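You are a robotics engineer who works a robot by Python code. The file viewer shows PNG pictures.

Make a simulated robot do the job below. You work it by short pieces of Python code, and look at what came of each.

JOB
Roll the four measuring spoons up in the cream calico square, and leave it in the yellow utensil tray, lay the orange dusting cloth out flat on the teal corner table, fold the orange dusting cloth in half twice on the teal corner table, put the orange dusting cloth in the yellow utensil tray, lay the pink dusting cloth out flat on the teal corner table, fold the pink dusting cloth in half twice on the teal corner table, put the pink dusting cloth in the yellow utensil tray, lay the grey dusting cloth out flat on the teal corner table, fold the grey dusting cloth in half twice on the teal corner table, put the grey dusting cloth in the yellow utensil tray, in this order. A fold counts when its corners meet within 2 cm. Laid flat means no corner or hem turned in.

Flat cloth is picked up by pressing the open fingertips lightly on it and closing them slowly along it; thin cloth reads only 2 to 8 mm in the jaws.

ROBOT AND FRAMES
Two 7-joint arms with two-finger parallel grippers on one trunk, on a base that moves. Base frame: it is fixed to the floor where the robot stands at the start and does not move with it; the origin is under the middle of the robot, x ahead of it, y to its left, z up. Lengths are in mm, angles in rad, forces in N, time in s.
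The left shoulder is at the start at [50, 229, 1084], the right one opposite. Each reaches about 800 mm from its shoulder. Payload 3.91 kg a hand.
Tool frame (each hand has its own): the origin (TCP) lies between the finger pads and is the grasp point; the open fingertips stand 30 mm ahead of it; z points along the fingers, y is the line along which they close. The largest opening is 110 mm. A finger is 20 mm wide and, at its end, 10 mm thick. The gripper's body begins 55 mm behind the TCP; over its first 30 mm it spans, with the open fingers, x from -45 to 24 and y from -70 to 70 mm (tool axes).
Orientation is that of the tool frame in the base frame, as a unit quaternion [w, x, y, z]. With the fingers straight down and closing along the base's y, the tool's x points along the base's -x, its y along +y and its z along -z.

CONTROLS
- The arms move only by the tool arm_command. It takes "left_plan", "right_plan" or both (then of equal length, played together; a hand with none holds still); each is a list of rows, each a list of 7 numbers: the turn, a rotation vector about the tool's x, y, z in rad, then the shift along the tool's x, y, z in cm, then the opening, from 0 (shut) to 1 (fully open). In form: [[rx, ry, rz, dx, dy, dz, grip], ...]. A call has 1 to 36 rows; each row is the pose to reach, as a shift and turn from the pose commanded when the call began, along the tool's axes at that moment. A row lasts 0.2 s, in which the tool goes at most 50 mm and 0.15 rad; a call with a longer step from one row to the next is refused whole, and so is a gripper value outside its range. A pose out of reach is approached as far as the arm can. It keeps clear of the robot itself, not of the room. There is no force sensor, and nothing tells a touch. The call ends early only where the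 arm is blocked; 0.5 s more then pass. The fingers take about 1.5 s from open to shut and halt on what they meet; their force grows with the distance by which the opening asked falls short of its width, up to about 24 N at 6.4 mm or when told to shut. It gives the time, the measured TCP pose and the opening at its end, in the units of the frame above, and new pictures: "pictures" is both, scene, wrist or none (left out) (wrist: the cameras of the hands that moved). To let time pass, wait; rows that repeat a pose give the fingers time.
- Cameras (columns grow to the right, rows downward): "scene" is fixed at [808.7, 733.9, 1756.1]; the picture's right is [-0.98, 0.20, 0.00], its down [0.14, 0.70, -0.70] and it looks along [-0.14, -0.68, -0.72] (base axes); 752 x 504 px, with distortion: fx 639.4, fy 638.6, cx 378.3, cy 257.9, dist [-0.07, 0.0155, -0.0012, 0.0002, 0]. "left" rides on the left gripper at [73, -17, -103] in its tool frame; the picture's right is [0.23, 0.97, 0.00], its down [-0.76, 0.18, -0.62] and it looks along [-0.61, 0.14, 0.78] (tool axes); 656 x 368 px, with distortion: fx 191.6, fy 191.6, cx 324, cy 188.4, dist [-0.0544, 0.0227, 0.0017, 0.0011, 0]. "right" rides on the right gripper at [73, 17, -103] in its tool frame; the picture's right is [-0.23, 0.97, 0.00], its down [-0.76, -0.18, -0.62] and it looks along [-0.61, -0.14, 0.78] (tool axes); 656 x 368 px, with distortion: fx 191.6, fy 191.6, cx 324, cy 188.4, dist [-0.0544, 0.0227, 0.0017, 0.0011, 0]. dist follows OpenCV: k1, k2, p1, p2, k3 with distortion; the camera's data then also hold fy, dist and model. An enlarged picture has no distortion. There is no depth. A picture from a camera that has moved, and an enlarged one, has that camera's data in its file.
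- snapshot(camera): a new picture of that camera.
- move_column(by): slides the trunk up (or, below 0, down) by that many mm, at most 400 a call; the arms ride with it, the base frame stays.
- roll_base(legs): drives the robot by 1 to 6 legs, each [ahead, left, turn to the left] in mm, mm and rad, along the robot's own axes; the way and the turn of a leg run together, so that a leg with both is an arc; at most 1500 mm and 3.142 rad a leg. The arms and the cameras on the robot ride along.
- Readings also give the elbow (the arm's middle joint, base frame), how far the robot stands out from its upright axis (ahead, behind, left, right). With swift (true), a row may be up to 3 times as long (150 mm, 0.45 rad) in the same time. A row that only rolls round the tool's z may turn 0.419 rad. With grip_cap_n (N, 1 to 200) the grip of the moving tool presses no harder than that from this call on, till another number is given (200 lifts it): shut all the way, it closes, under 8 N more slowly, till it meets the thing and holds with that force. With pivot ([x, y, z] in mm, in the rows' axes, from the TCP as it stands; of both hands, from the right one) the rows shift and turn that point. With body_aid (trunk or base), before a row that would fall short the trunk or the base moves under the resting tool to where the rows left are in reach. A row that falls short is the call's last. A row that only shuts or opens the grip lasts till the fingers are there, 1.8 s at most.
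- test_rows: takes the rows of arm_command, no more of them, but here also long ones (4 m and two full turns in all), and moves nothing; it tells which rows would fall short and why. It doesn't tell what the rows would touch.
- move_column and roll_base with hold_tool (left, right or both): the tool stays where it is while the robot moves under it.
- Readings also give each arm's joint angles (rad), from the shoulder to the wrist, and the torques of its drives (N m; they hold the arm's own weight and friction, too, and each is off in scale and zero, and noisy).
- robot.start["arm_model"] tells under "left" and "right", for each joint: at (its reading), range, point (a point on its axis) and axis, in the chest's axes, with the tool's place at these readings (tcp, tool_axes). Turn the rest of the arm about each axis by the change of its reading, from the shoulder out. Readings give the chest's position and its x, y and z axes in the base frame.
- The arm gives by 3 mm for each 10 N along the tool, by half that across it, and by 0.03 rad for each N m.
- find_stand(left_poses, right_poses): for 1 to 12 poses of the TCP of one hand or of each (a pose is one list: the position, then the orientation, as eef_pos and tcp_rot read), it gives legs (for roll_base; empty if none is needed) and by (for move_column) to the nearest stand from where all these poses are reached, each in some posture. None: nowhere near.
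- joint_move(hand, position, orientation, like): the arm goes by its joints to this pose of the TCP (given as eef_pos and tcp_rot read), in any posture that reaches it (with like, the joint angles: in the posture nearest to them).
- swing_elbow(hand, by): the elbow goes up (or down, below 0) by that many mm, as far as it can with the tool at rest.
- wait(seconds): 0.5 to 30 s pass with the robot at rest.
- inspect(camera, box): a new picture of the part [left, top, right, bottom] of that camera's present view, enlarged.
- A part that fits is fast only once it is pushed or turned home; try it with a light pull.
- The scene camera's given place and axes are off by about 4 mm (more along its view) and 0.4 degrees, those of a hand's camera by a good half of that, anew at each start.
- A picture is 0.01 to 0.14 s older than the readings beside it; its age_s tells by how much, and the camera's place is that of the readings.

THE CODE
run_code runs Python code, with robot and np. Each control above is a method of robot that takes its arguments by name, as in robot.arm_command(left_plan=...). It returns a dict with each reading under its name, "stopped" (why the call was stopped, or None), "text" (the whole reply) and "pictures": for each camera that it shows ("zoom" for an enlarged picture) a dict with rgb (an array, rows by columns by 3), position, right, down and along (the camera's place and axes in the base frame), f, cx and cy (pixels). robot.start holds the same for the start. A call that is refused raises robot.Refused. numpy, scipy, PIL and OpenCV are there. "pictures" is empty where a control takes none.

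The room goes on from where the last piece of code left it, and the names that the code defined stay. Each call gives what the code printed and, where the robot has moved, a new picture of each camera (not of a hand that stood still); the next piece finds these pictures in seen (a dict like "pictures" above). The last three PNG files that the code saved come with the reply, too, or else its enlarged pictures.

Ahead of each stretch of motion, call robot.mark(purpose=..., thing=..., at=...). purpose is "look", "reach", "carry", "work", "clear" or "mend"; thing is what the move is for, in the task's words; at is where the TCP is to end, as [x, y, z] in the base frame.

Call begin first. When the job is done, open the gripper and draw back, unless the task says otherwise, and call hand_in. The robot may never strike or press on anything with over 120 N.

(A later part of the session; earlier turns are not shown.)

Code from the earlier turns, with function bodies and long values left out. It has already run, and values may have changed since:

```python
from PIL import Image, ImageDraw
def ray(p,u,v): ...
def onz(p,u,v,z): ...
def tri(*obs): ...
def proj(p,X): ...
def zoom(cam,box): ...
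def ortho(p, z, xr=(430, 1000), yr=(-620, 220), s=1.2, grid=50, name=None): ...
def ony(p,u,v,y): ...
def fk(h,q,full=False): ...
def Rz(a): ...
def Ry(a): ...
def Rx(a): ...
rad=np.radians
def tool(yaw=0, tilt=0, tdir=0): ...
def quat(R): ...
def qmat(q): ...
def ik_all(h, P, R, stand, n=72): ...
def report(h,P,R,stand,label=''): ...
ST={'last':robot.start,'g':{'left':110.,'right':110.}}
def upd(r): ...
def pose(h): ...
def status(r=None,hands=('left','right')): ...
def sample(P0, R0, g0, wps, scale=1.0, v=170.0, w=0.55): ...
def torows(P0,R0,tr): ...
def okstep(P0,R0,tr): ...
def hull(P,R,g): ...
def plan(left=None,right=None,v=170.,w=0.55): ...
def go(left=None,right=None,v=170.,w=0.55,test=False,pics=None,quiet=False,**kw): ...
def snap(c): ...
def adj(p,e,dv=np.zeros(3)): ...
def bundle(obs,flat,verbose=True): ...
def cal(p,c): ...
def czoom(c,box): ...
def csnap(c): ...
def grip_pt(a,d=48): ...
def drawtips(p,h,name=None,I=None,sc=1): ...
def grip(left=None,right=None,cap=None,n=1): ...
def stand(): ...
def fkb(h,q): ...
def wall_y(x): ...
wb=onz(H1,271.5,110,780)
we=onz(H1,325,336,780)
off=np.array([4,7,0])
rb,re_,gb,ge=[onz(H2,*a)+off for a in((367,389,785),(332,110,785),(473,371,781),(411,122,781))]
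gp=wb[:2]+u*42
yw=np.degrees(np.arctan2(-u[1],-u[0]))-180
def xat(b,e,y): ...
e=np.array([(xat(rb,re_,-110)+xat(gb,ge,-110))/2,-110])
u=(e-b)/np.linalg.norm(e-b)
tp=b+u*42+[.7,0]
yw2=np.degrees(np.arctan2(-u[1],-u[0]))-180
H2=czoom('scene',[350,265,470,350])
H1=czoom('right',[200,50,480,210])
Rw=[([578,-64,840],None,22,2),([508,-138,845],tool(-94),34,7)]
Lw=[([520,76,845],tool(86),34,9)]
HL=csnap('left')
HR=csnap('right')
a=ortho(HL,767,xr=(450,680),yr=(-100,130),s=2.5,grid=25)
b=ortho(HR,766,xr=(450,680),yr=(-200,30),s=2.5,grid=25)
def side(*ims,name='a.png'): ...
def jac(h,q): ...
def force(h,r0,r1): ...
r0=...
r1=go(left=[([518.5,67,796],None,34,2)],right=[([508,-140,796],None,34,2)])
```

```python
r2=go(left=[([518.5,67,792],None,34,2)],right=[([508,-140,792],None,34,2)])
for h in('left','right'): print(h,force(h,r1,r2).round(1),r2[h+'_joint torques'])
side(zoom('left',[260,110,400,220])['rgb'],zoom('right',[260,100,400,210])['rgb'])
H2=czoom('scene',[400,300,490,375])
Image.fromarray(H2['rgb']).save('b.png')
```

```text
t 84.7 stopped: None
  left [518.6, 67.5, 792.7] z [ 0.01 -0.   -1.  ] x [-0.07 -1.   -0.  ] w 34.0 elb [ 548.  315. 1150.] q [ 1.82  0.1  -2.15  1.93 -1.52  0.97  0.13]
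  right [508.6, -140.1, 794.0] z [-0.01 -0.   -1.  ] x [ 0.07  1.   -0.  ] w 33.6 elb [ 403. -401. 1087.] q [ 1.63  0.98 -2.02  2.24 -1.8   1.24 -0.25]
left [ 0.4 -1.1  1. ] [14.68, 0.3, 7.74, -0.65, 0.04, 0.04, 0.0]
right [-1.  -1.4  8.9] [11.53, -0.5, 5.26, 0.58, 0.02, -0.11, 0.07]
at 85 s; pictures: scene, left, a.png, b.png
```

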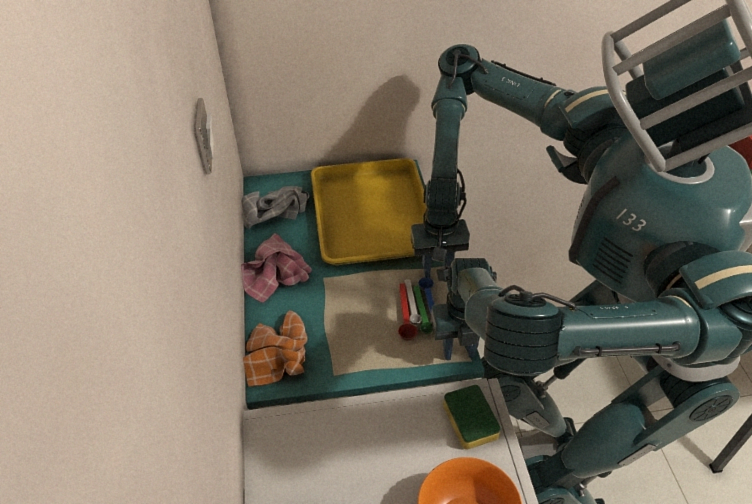

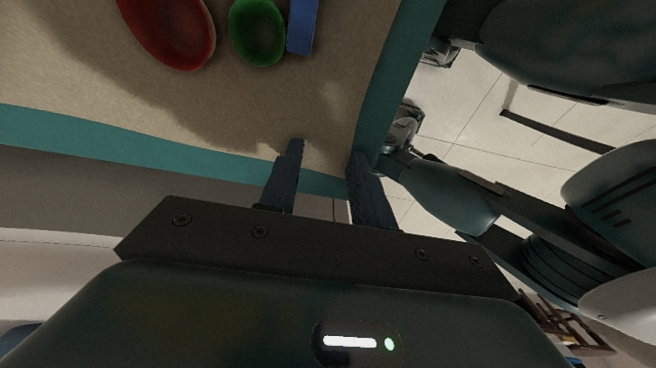

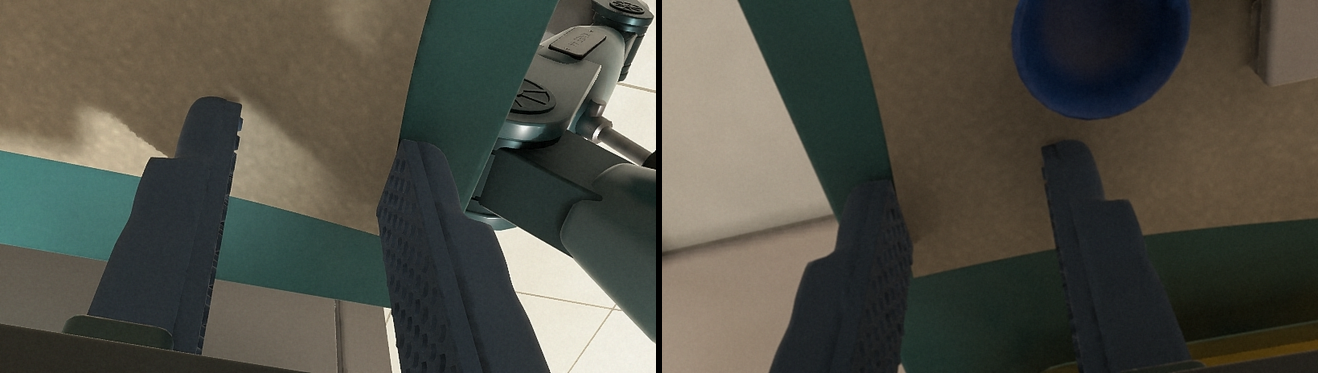

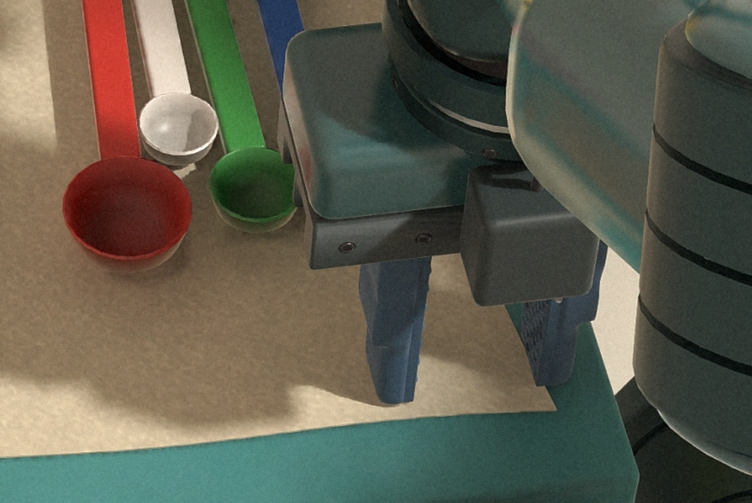

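```python
UX=np.array([np.cos(rad(-4)),np.sin(rad(-4)),0]);UY=np.array([-UX[1],UX[0],0]);UZ=np.array([0,0,1.])
def pinch(dirs,n=9,dz={},end=0,cap=200):
    # dirs: hand -> shift of the TCP per mm of closing; relative to the commanded pose
    a={}
    for h,d in dirs.items():
        P,R=pose(h);g0=ST['g'][h];rows=[]
        for i in range(n+2):
            g=g0+(end-g0)*min(1,max(0,i)/n) if i else g0
            s=np.array(d)*(g0-g)+UZ*dz.get(h,0)
            rows.append([0,0,0]+[float(x) for x in R.T@s/10]+[float(g/110)])
        a[h+'_plan']=rows;ST['g'][h]=end
    r=upd(robot.arm_command(**a,grip_cap_n=cap));status(r,tuple(dirs));return r
robot.mark(purpose='work',thing='cream calico square, near edge',at=[525,-141,794])
pinch({'left':UX*.5,'right':UX*.5},dz={'left':-1.5})
side(zoom('left',[240,90,420,220])['rgb'],zoom('right',[240,80,420,210])['rgb'])
H2=czoom('scene',[400,300,490,375])
Image.fromarray(H2['rgb']).save('b.png')
```

```text
t 87.1 stopped: None
  left [534.5, 65.2, 792.4] z [ 0.01 -0.01 -1.  ] x [-0.07 -1.    0.01] w 2.1 elb [ 549.  318. 1147.] q [ 1.8   0.11 -2.15  1.88 -1.5   0.98  0.08]
  right [524.8, -140.6, 794.3] z [-0.01  0.   -1.  ] x [ 0.07  1.   -0.  ] w 2.1 elb [ 409. -396. 1091.] q [ 1.65  0.96 -2.04  2.18 -1.77  1.22 -0.29]
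at 87 s; pictures: scene, right, left, a.png, b.png
```

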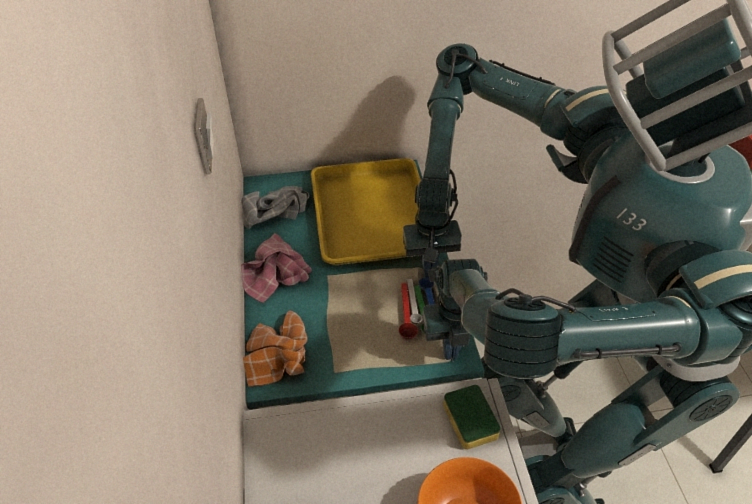

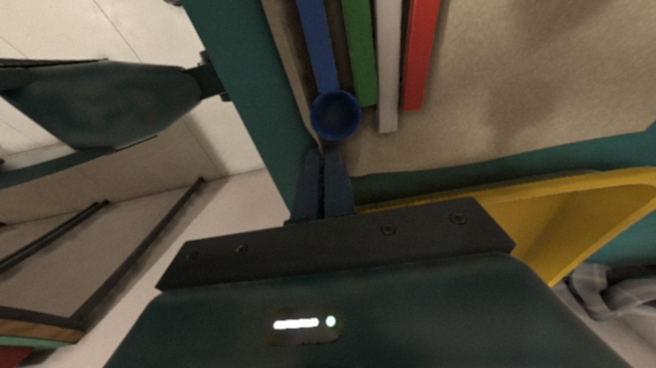

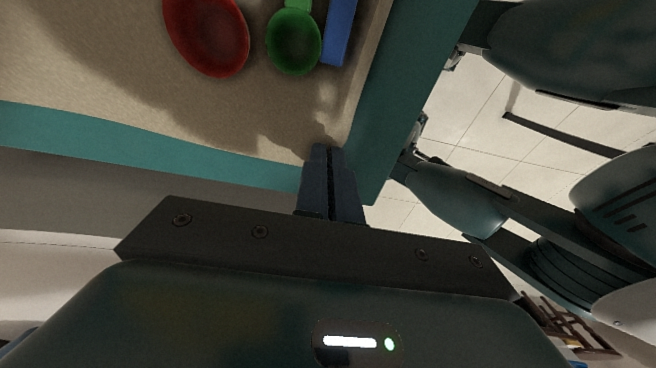

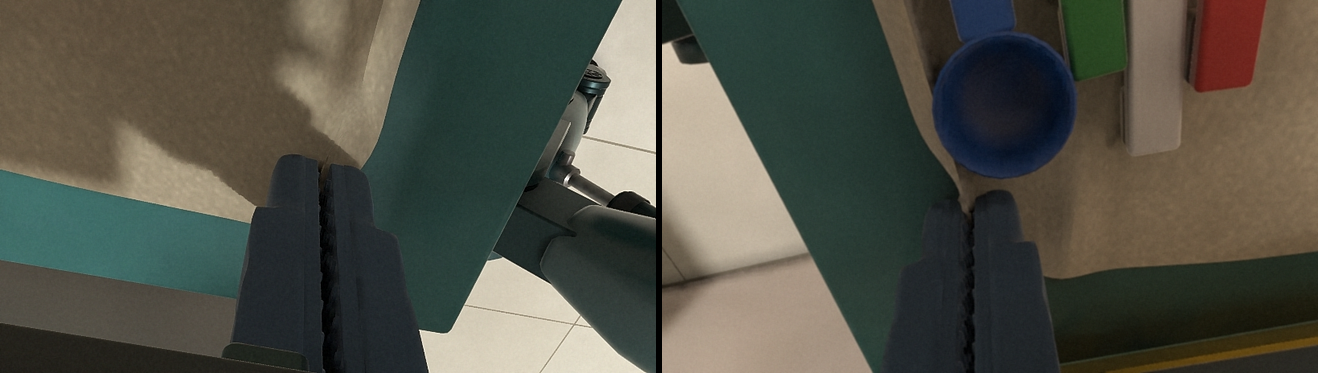

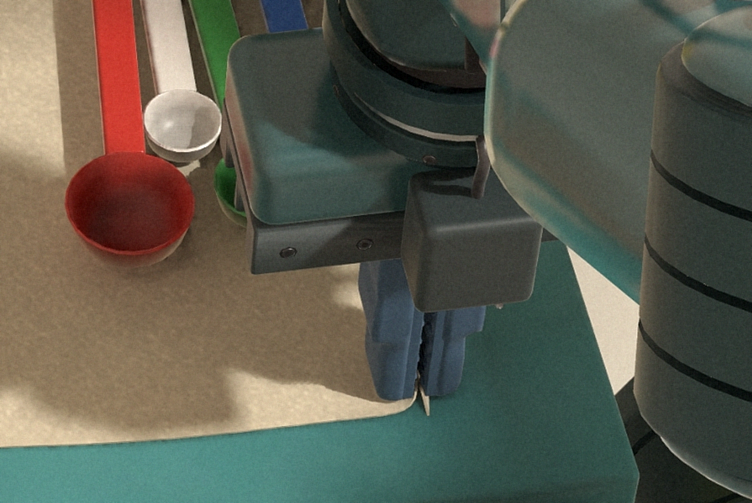

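```python
def tp(tip,R): return np.array(tip,float)-30*R[:,2]
def tip(h):
    P,R=pose(h);return P+30*R[:,2]
TL,TR=tip('left'),tip('right');print(TL,TR)
def both(seq):
    L=[];Rr=[]
    for dx,dz,t,g,n in seq:
        RL=tool(86,t,-4);RR=tool(-94,t,-4)
        L.append((tp(TL+UX*dx+UZ*dz,RL),RL,g,n));Rr.append((tp(TR+UX*dx+UZ*dz,RR),RR,g,n))
    return dict(left=L,right=Rr)
robot.mark(purpose='work',thing='cream calico square, near edge',at=[585,-145,835])
go(**both([(4,22,0,0,3),(24,40,-5,0,3),(52,42,-14,0,4)]))
side(zoom('left',[150,0,450,220])['rgb'],zoom('right',[210,0,510,220])['rgb'])
H2=czoom('scene',[360,270,480,375])
Image.fromarray(H2['rgb']).save('b.png')
```

```text
[534.74563766  64.93671389 762.40216104] [ 524.63035399 -140.59411702  764.30048024]
t 89.6 stopped: None
  left [594.8, 60.9, 831.1] z [-0.24  0.02 -0.97] x [-0.07 -1.   -0.  ] w 1.8 elb [ 552.  323. 1125.] q [ 1.72  0.13 -2.    1.48 -1.13  1.28 -0.4 ]
  right [584.6, -144.9, 833.7] z [-0.25  0.02 -0.97] x [ 0.07  1.   -0.  ] w 2.1 elb [ 443. -367. 1102.] q [ 1.67  0.81 -1.92  1.8  -1.35  1.43 -0.61]
at 90 s; pictures: scene, right, left, a.png, b.png
```

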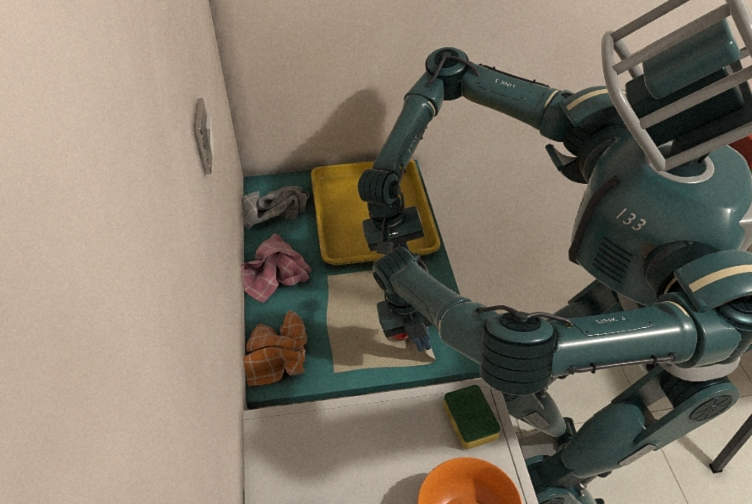

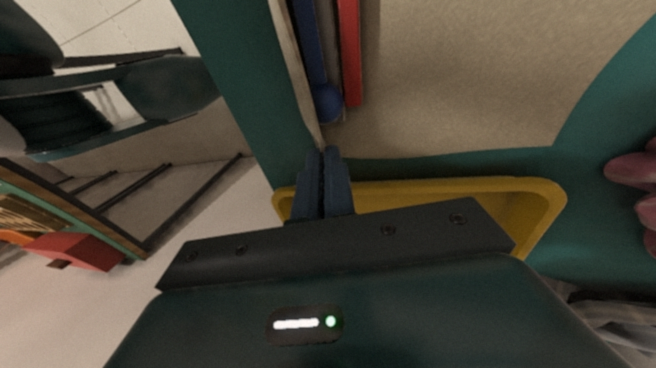

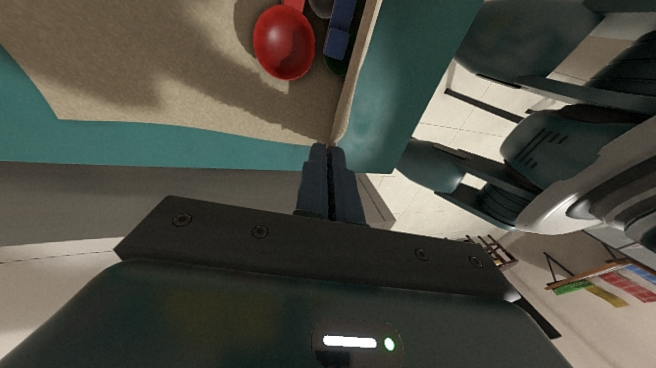

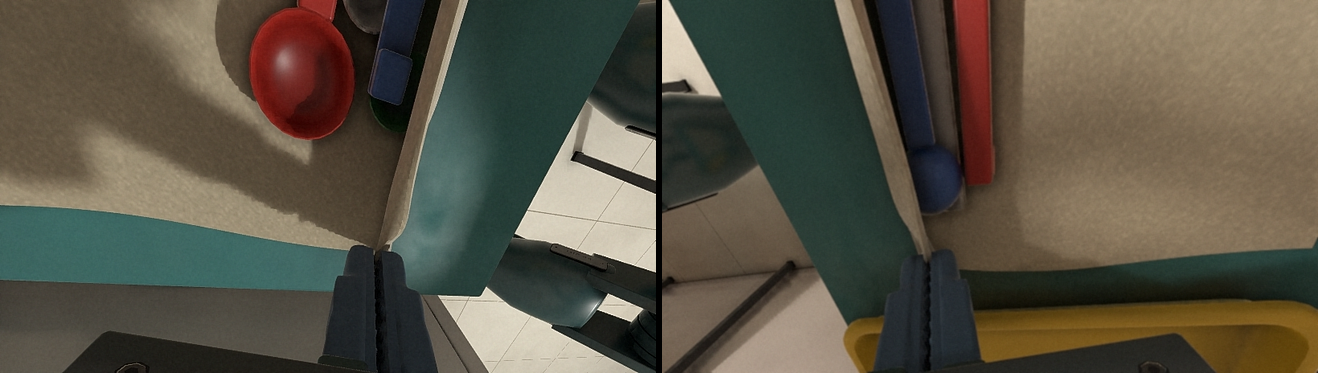

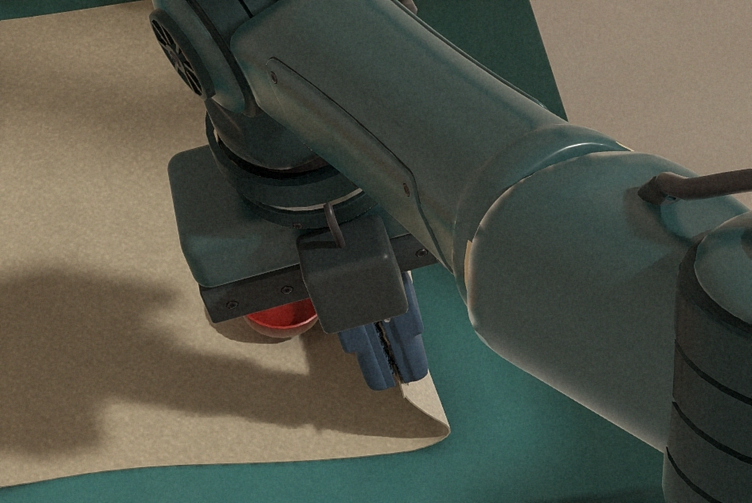

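```python
go(**both([(78,40,-22,0,3),(98,27,-30,0,3)]))
side(zoom('left',[150,0,450,220])['rgb'],zoom('right',[210,0,510,220])['rgb'])
H2=czoom('scene',[330,270,450,375])
Image.fromarray(H2['rgb']).save('b.png')
```

```text
t 91.3 stopped: None
  left [647.1, 56.9, 815.8] z [-0.51  0.03 -0.86] x [-0.07 -1.    0.  ] w 2.1 elb [ 551.  265. 1066.] q [ 1.53 -0.05 -1.95  0.84 -0.95  1.63 -0.78]
  right [636.3, -148.6, 817.2] z [-0.49  0.04 -0.87] x [0.07 1.   0.  ] w 2.1 elb [ 489. -309. 1075.] q [ 1.56  0.57 -1.9   1.27 -1.15  1.65 -0.9 ]
at 91 s; pictures: scene, right, left, a.png, b.png
```

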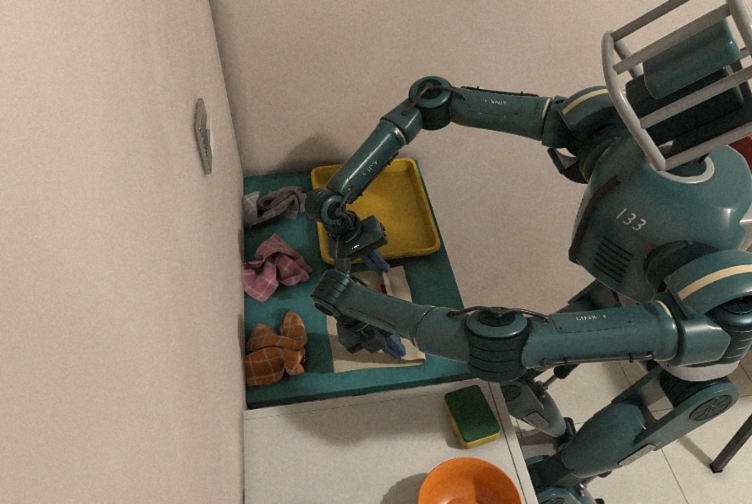

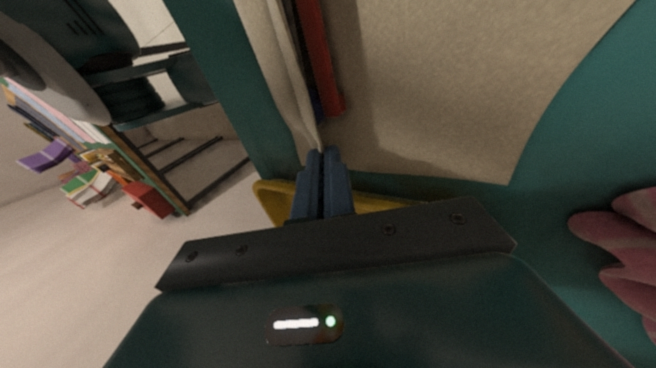

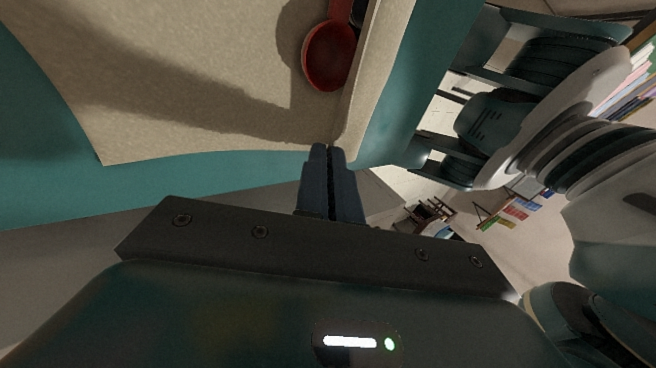

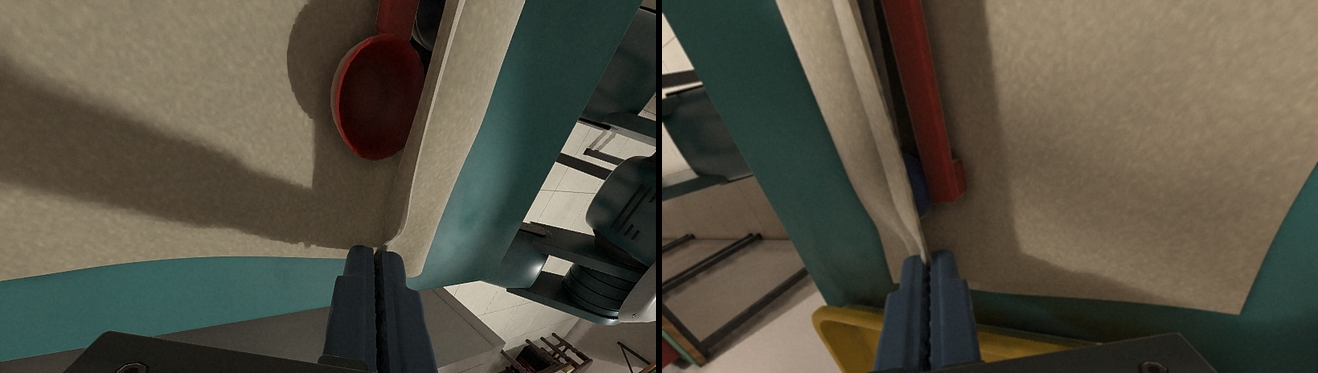

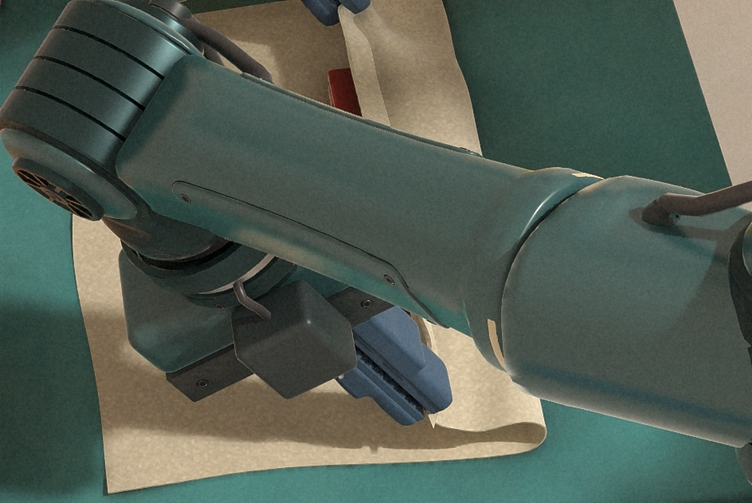

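```python
go(**both([(111,20,-30,0,3)]),quiet=True)
robot.mark(purpose='clear',thing='cream calico square',at=[560,-70,900])
go(**both([(116,21,-28,16,3),(140,28,-14,20,4),(142,65,-5,24,3)]),quiet=True)
Lw=[([600,130,915],tool(80),40,4),([490,220,985],tool(70),50,5)]
Rw=[([630,-135,900],tool(-94,10,-4),60,4),([570,-110,905],tool(-94,20,-4),80,4)]
go(left=Lw,right=Rw)
H2=czoom('scene',[320,255,470,385])
H1=czoom('right',[150,0,550,220])
```

```text
t 97.8 stopped: None
  left [490.4, 220.4, 985.7] z [ 0.  0. -1.] x [-0.35 -0.94 -0.  ] w 49.9 elb [ 436.  511. 1227.] q [ 2.26  0.79 -1.93  2.33 -1.12  1.37 -0.48]
  right [570.6, -110.1, 905.9] z [ 0.34 -0.03 -0.94] x [ 0.07  1.   -0.  ] w 80.5 elb [ 414. -384. 1147.] q [ 1.91  0.9  -1.94  2.31 -1.83  1.31 -0.1 ]
at 98 s; pictures: scene, right, left, 140_zoom.png, 141_zoom.png
```

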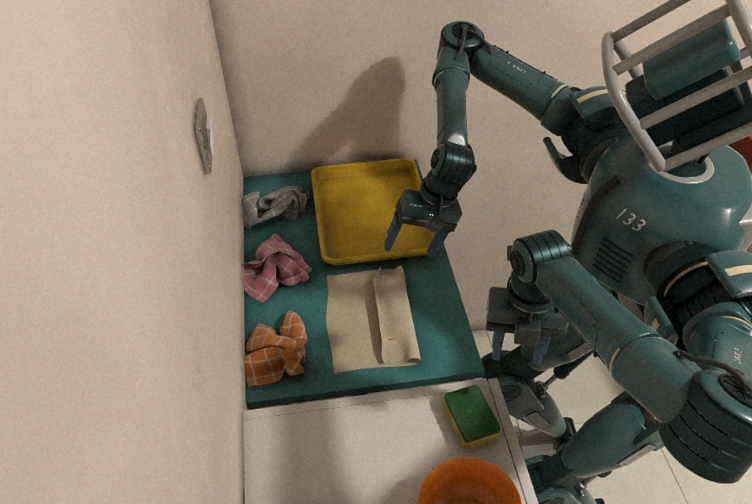

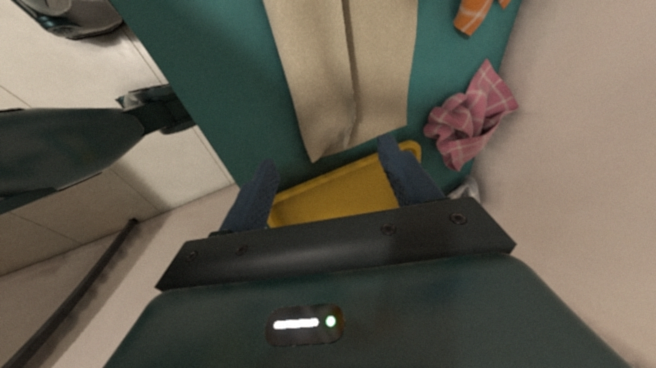

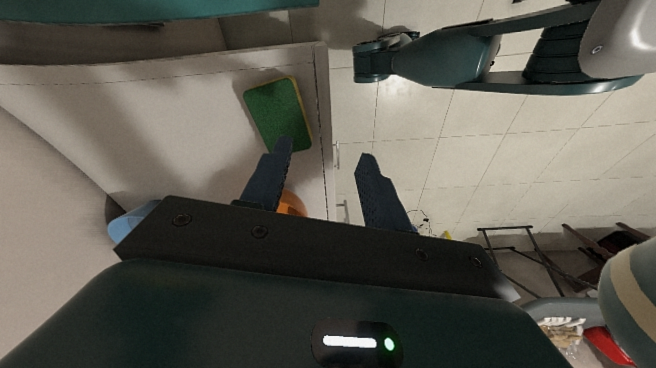

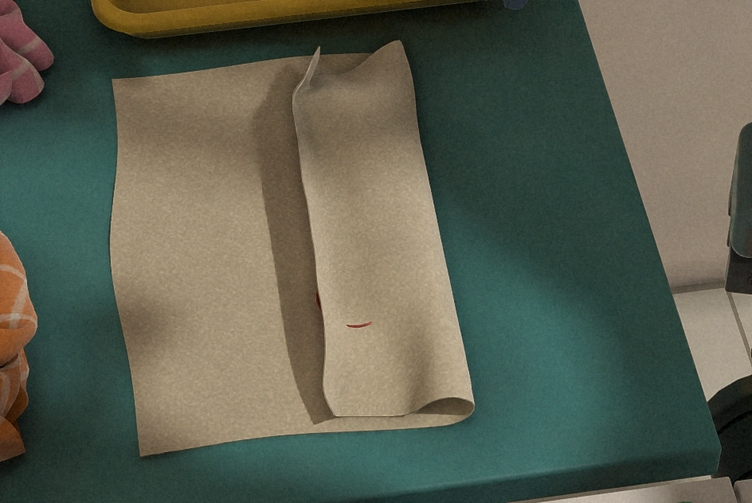

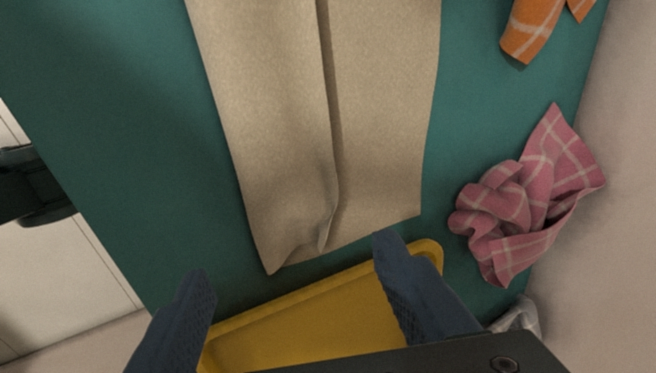

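```python
Ha=czoom('scene',[350,320,440,380])
Hb=czoom('scene',[350,255,440,315])
print('corner L',onz(H2,336,416,770).round(),onz(H2,336,416,785).round())
print('corner R',tri((H2,319,47),(H1,320,254)),'bight R',tri((H2,401,42),(H1,269,275)),'far R',tri((H2,112,79),(H1,420,214)))
a=ortho(H2,785,xr=(520,790),yr=(-210,110),s=2,grid=25);b=ortho(csnap('right'),783,xr=(520,790),yr=(-210,110),s=2,grid=25)
side(a,b);side(Ha['rgb'],Hb['rgb'],name='b.png')
```

```text
corner L [660.  59. 770.] [662.  70. 785.]
corner R (array([ 622.28980455, -157.65528731,  795.86665218]), [1.0, 1.0]) bight R (array([ 577.2400977 , -157.75068455,  790.85210949]), [0.3, 0.3]) far R (array([ 733.1972915 , -176.69268815,  774.08002934]), [1.4, 1.4])
at 98 s; pictures: a.png, b.png
```

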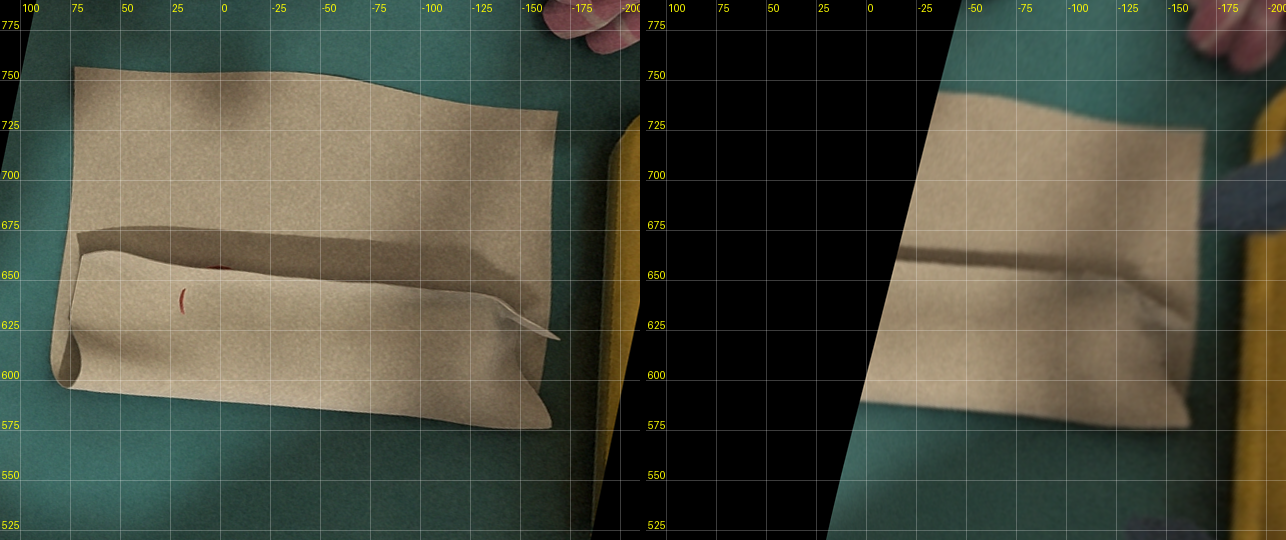

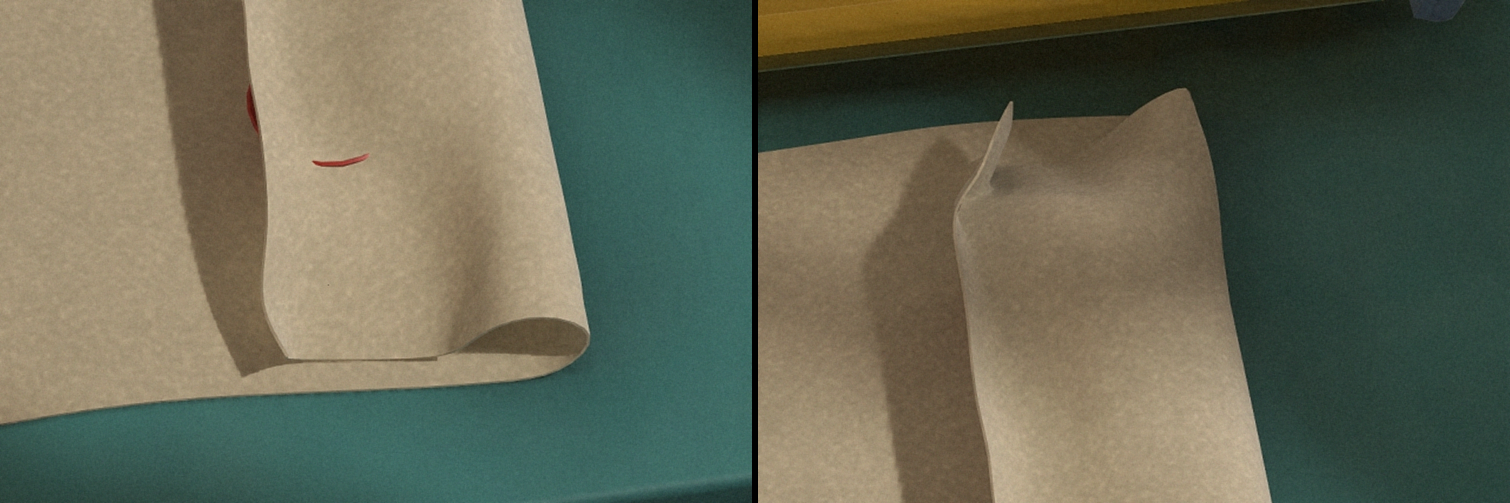

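```python
Z0R=764.3;Z0L=762.8
def rp(x,t,g,n=None,y=-46,lift=1.0,h=None,gw=None):
    # tip centre at x, tilt t (deg, + = fingers point away); lowest fingertip corner `lift` above the cloth
    R=tool(-94,t,-4);gw=g if gw is None else gw
    z=Z0R+(lift+(gw/2+10)*abs(np.sin(rad(t))) if h is None else h)
    return (tp([x,y-(x-615)*0.07,z],R),R,g,n)
wp=[rp(615,5,64,6,lift=45),rp(615,5,64,4,lift=1.5)]
go(right=wp+[rp(627,5,28,4),rp(600,-25,28,4),rp(578,-55,28,5)],test=True)
robot.mark(purpose='reach',thing='cream calico square with the spoons',at=[612,-46,800])
go(right=wp)
H1=czoom('right',[170,0,490,220])
H2=czoom('scene',[330,270,450,375])
```

```text
right rows 28 min tip z 764 body z 776 max x 750 y -152..50
every row is in reach
t 100.2 stopped: None
  right [613.4, -45.1, 806.6] z [ 0.11 -0.01 -0.99] x [0.07 1.   0.  ] w 64.2 elb [ 491. -306. 1102.] q [ 1.66  0.56 -1.97  1.88 -1.72  1.18 -0.18]
at 100 s; pictures: scene, right, 148_zoom.png, 149_zoom.png
```

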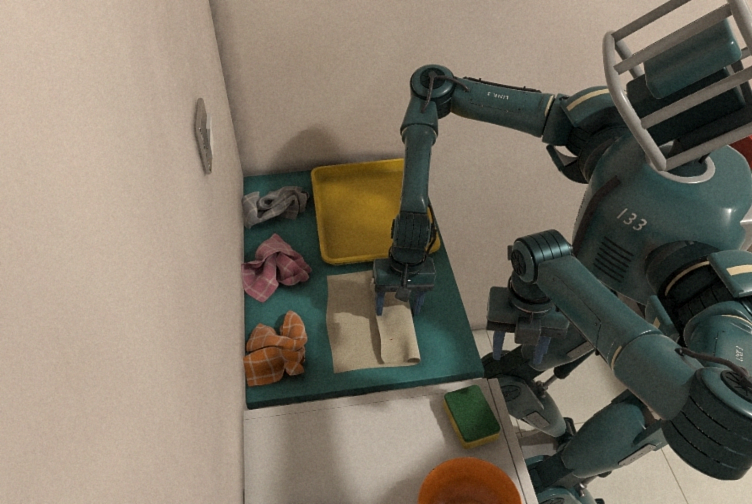

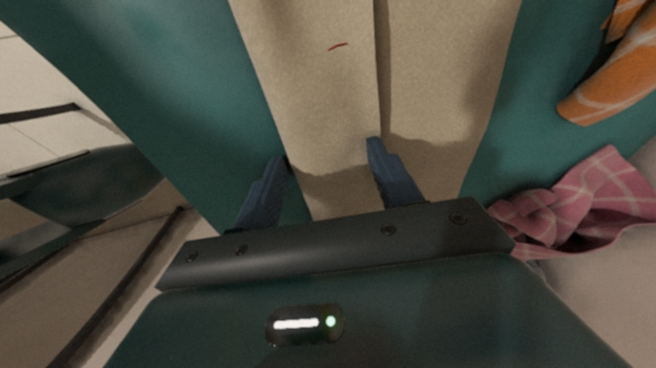

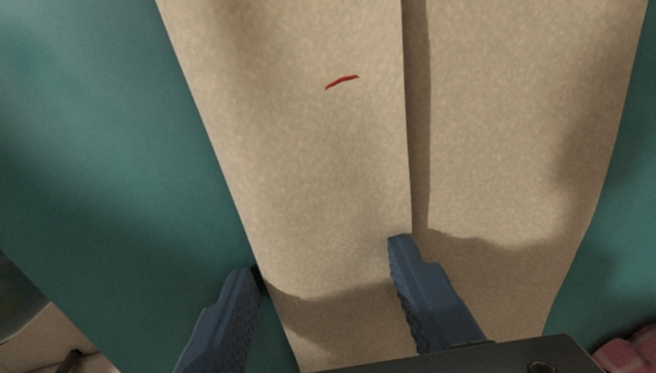

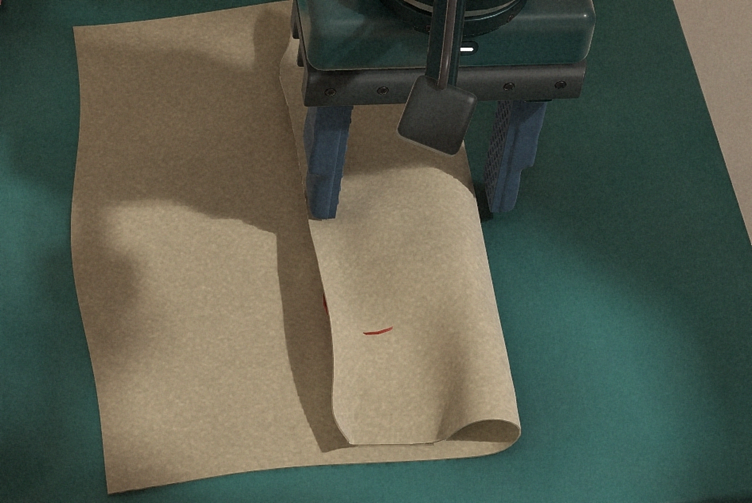

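```python
def np_(xn,zn,w,t,n=None,y=-45):
    R=tool(-94,t,-4);x=xn+w/2*np.cos(rad(t));z=Z0R+zn+w/2*np.sin(rad(t))
    return (tp([x,y-(x-615)*0.07,z],R),R,w,n)
robot.mark(purpose='work',thing='cream calico square with the spoons',at=[632,-46,815])
# the commanded pose is ~7 mm below the measured one: first row takes that out
P,R=pose('right');upd(robot.arm_command(right_plan=[[0,0,0,0,0,-0.8,64/110]]))
go(right=[np_(582,9,78,15,2),np_(585,4,88,14,2),np_(600,7,76,13,3),np_(612,15,66,9,3)])
H1=czoom('right',[170,0,490,220])
H2=czoom('scene',[330,270,450,375])
```

```text
t 103.1 stopped: None
  right [639.9, -46.3, 814.1] z [ 0.16 -0.01 -0.99] x [0.07 1.   0.  ] w 65.8 elb [ 493. -302. 1104.] q [ 1.67  0.55 -1.96  1.82 -1.73  1.18 -0.23]
at 103 s; pictures: scene, right, 153_zoom.png, 154_zoom.png
```

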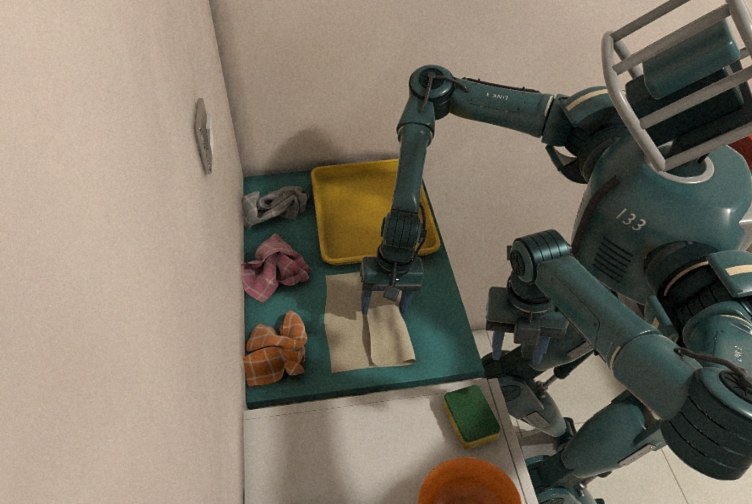

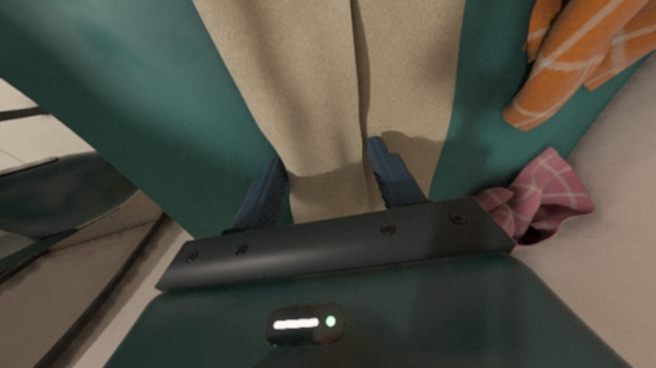

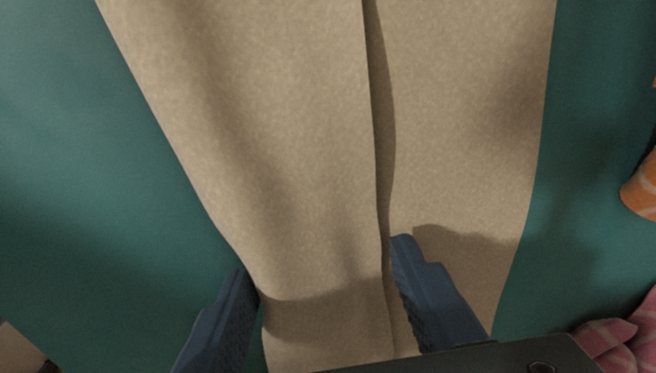

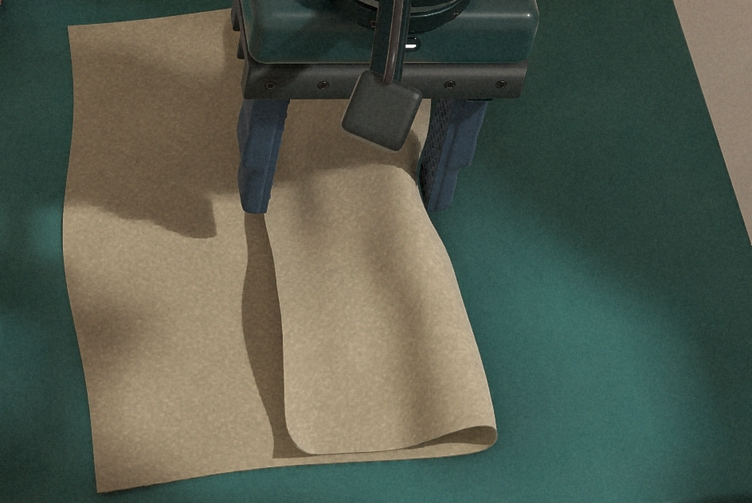

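```python
def fp(xf,zf,w,t,n=None,y=-45,g=None):
    R=tool(-94,t,-4);x=xf-w/2*np.cos(rad(t));z=Z0R+zf-w/2*np.sin(rad(t))
    return (tp([x,y-(x-615)*0.07,z],R),R,w if g is None else g,n)
go(right=[fp(679,9,64,-5,2),fp(675,3.5,58,-10,2),fp(654,5,38,-17,4)],grip_cap_n=10)
H1=czoom('right',[170,0,490,220])
H2=czoom('scene',[330,270,450,375])
```

```text
t 105.2 stopped: None
  right [644.8, -48.0, 804.1] z [-0.3   0.02 -0.95] x [ 0.07  1.   -0.  ] w 39.3 elb [ 511. -267. 1074.] q [ 1.55  0.42 -1.87  1.38 -1.27  1.44 -0.64]
at 105 s; pictures: scene, right, 157_zoom.png, 158_zoom.png
```

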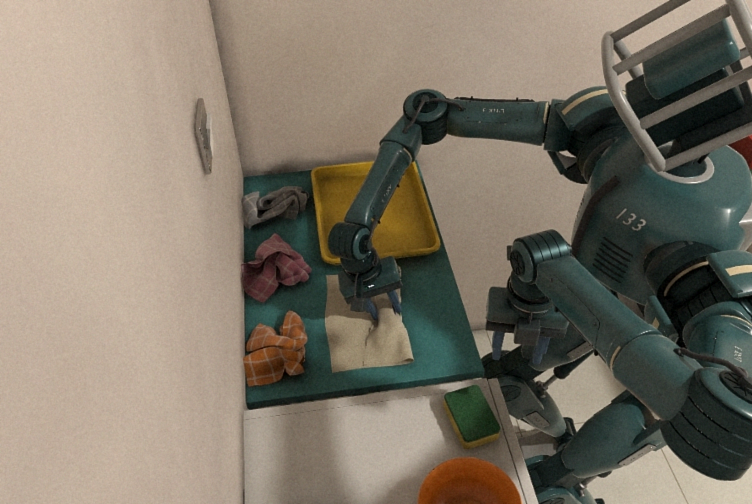

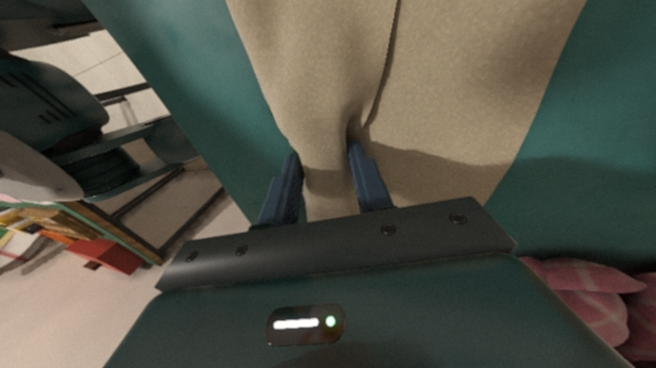

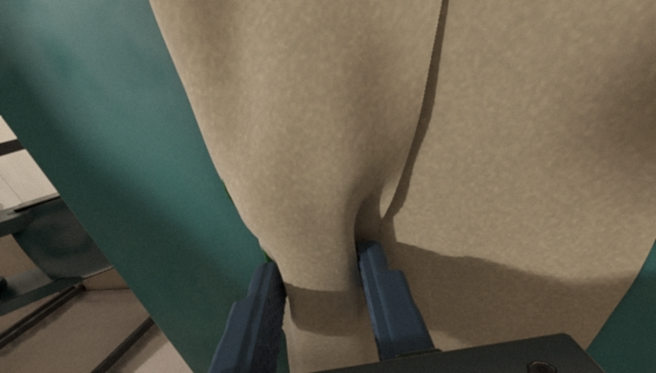

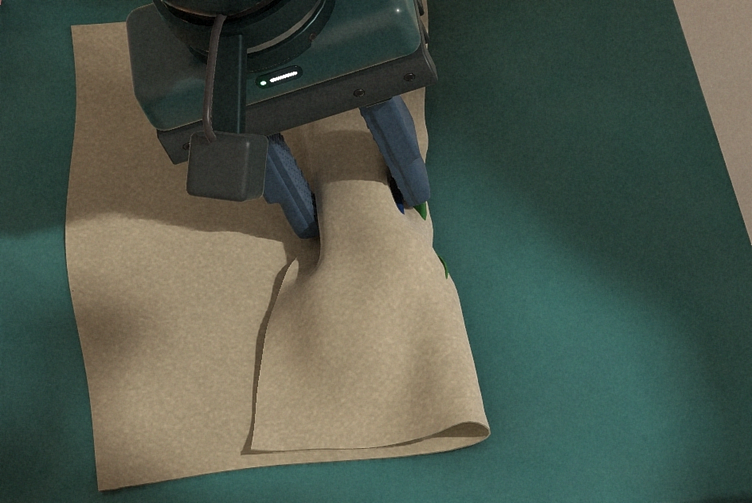

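```python
wp=[fp(640,8,37,-30,3,g=33),fp(615,10.5,37,-44,3,g=33),fp(594,11.5,37,-55,3,g=33)]
go(right=wp,test=True)
go(right=wp,grip_cap_n=10)
H1=czoom('right',[170,0,490,220])
H2=czoom('scene',[340,265,480,380])
```

```text
right rows 9 min tip z 767 body z 782 max x 767 y -100..45
every row is in reach
t 108.4 stopped: None
  right [608.4, -44.2, 807.4] z [-0.81  0.06 -0.58] x [ 0.07  1.   -0.  ] w 33.4 elb [ 523. -205. 1019.] q [ 1.37  0.22 -1.82  0.87 -0.92  1.97 -0.85]
at 109 s; pictures: scene, right, 162_zoom.png, 163_zoom.png
```

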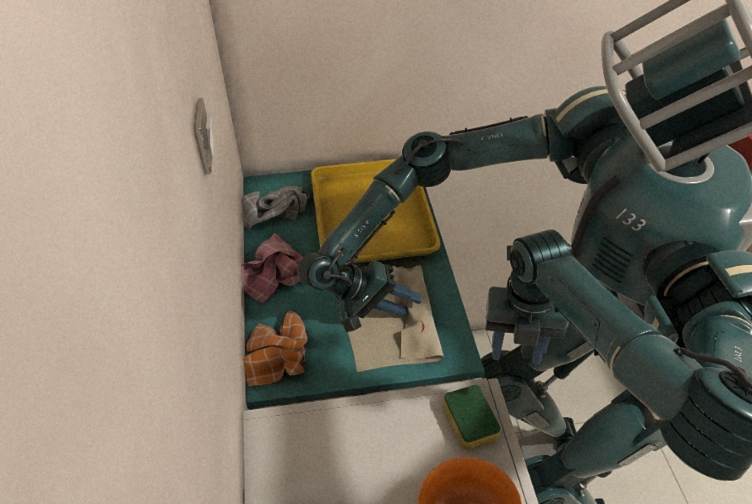

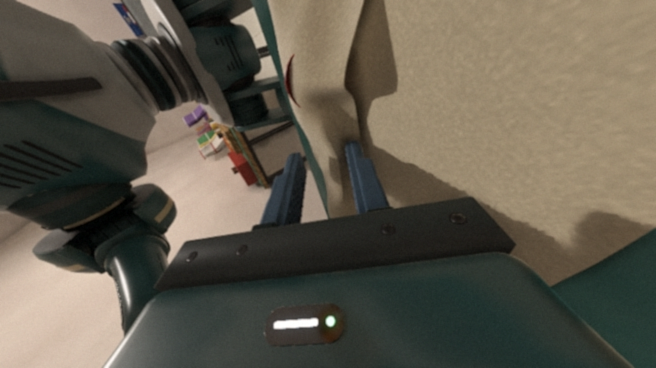

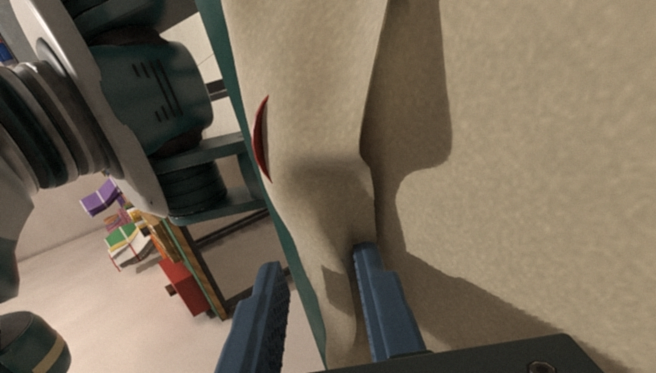

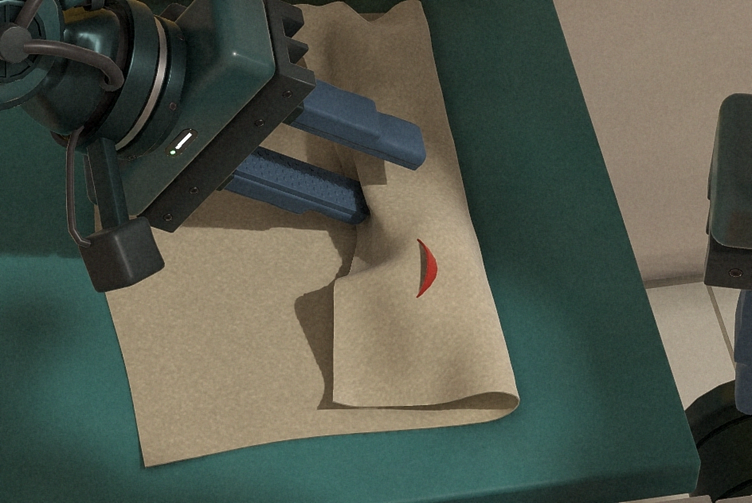

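```python
robot.mark(purpose='reach',thing='cream calico square, far corners',at=[668,-150,860])
go(right=[fp(606,22,37,-50,2,g=34),([655,-100,860],tool(-94,-20,-4),34,4),([668,-150,862],tool(-94),34,3)])
H2=czoom('scene',[335,255,485,385])
HR=csnap('right')
a=ortho(H2,768,xr=(490,760),yr=(-210,110),s=2,grid=25);b=ortho(HR,765,xr=(490,760),yr=(-210,110),s=2,grid=25)
side(a,b);Image.fromarray(H2['rgb']).save('b.png')
```

```text
t 111.8 stopped: None
  right [668.6, -149.4, 861.9] z [-0.  0. -1.] x [0.07 1.   0.  ] w 33.4 elb [ 456. -352. 1115.] q [ 1.72  0.75 -1.89  1.64 -1.47  1.35 -0.68]
at 112 s; pictures: scene, right, a.png, b.png
```

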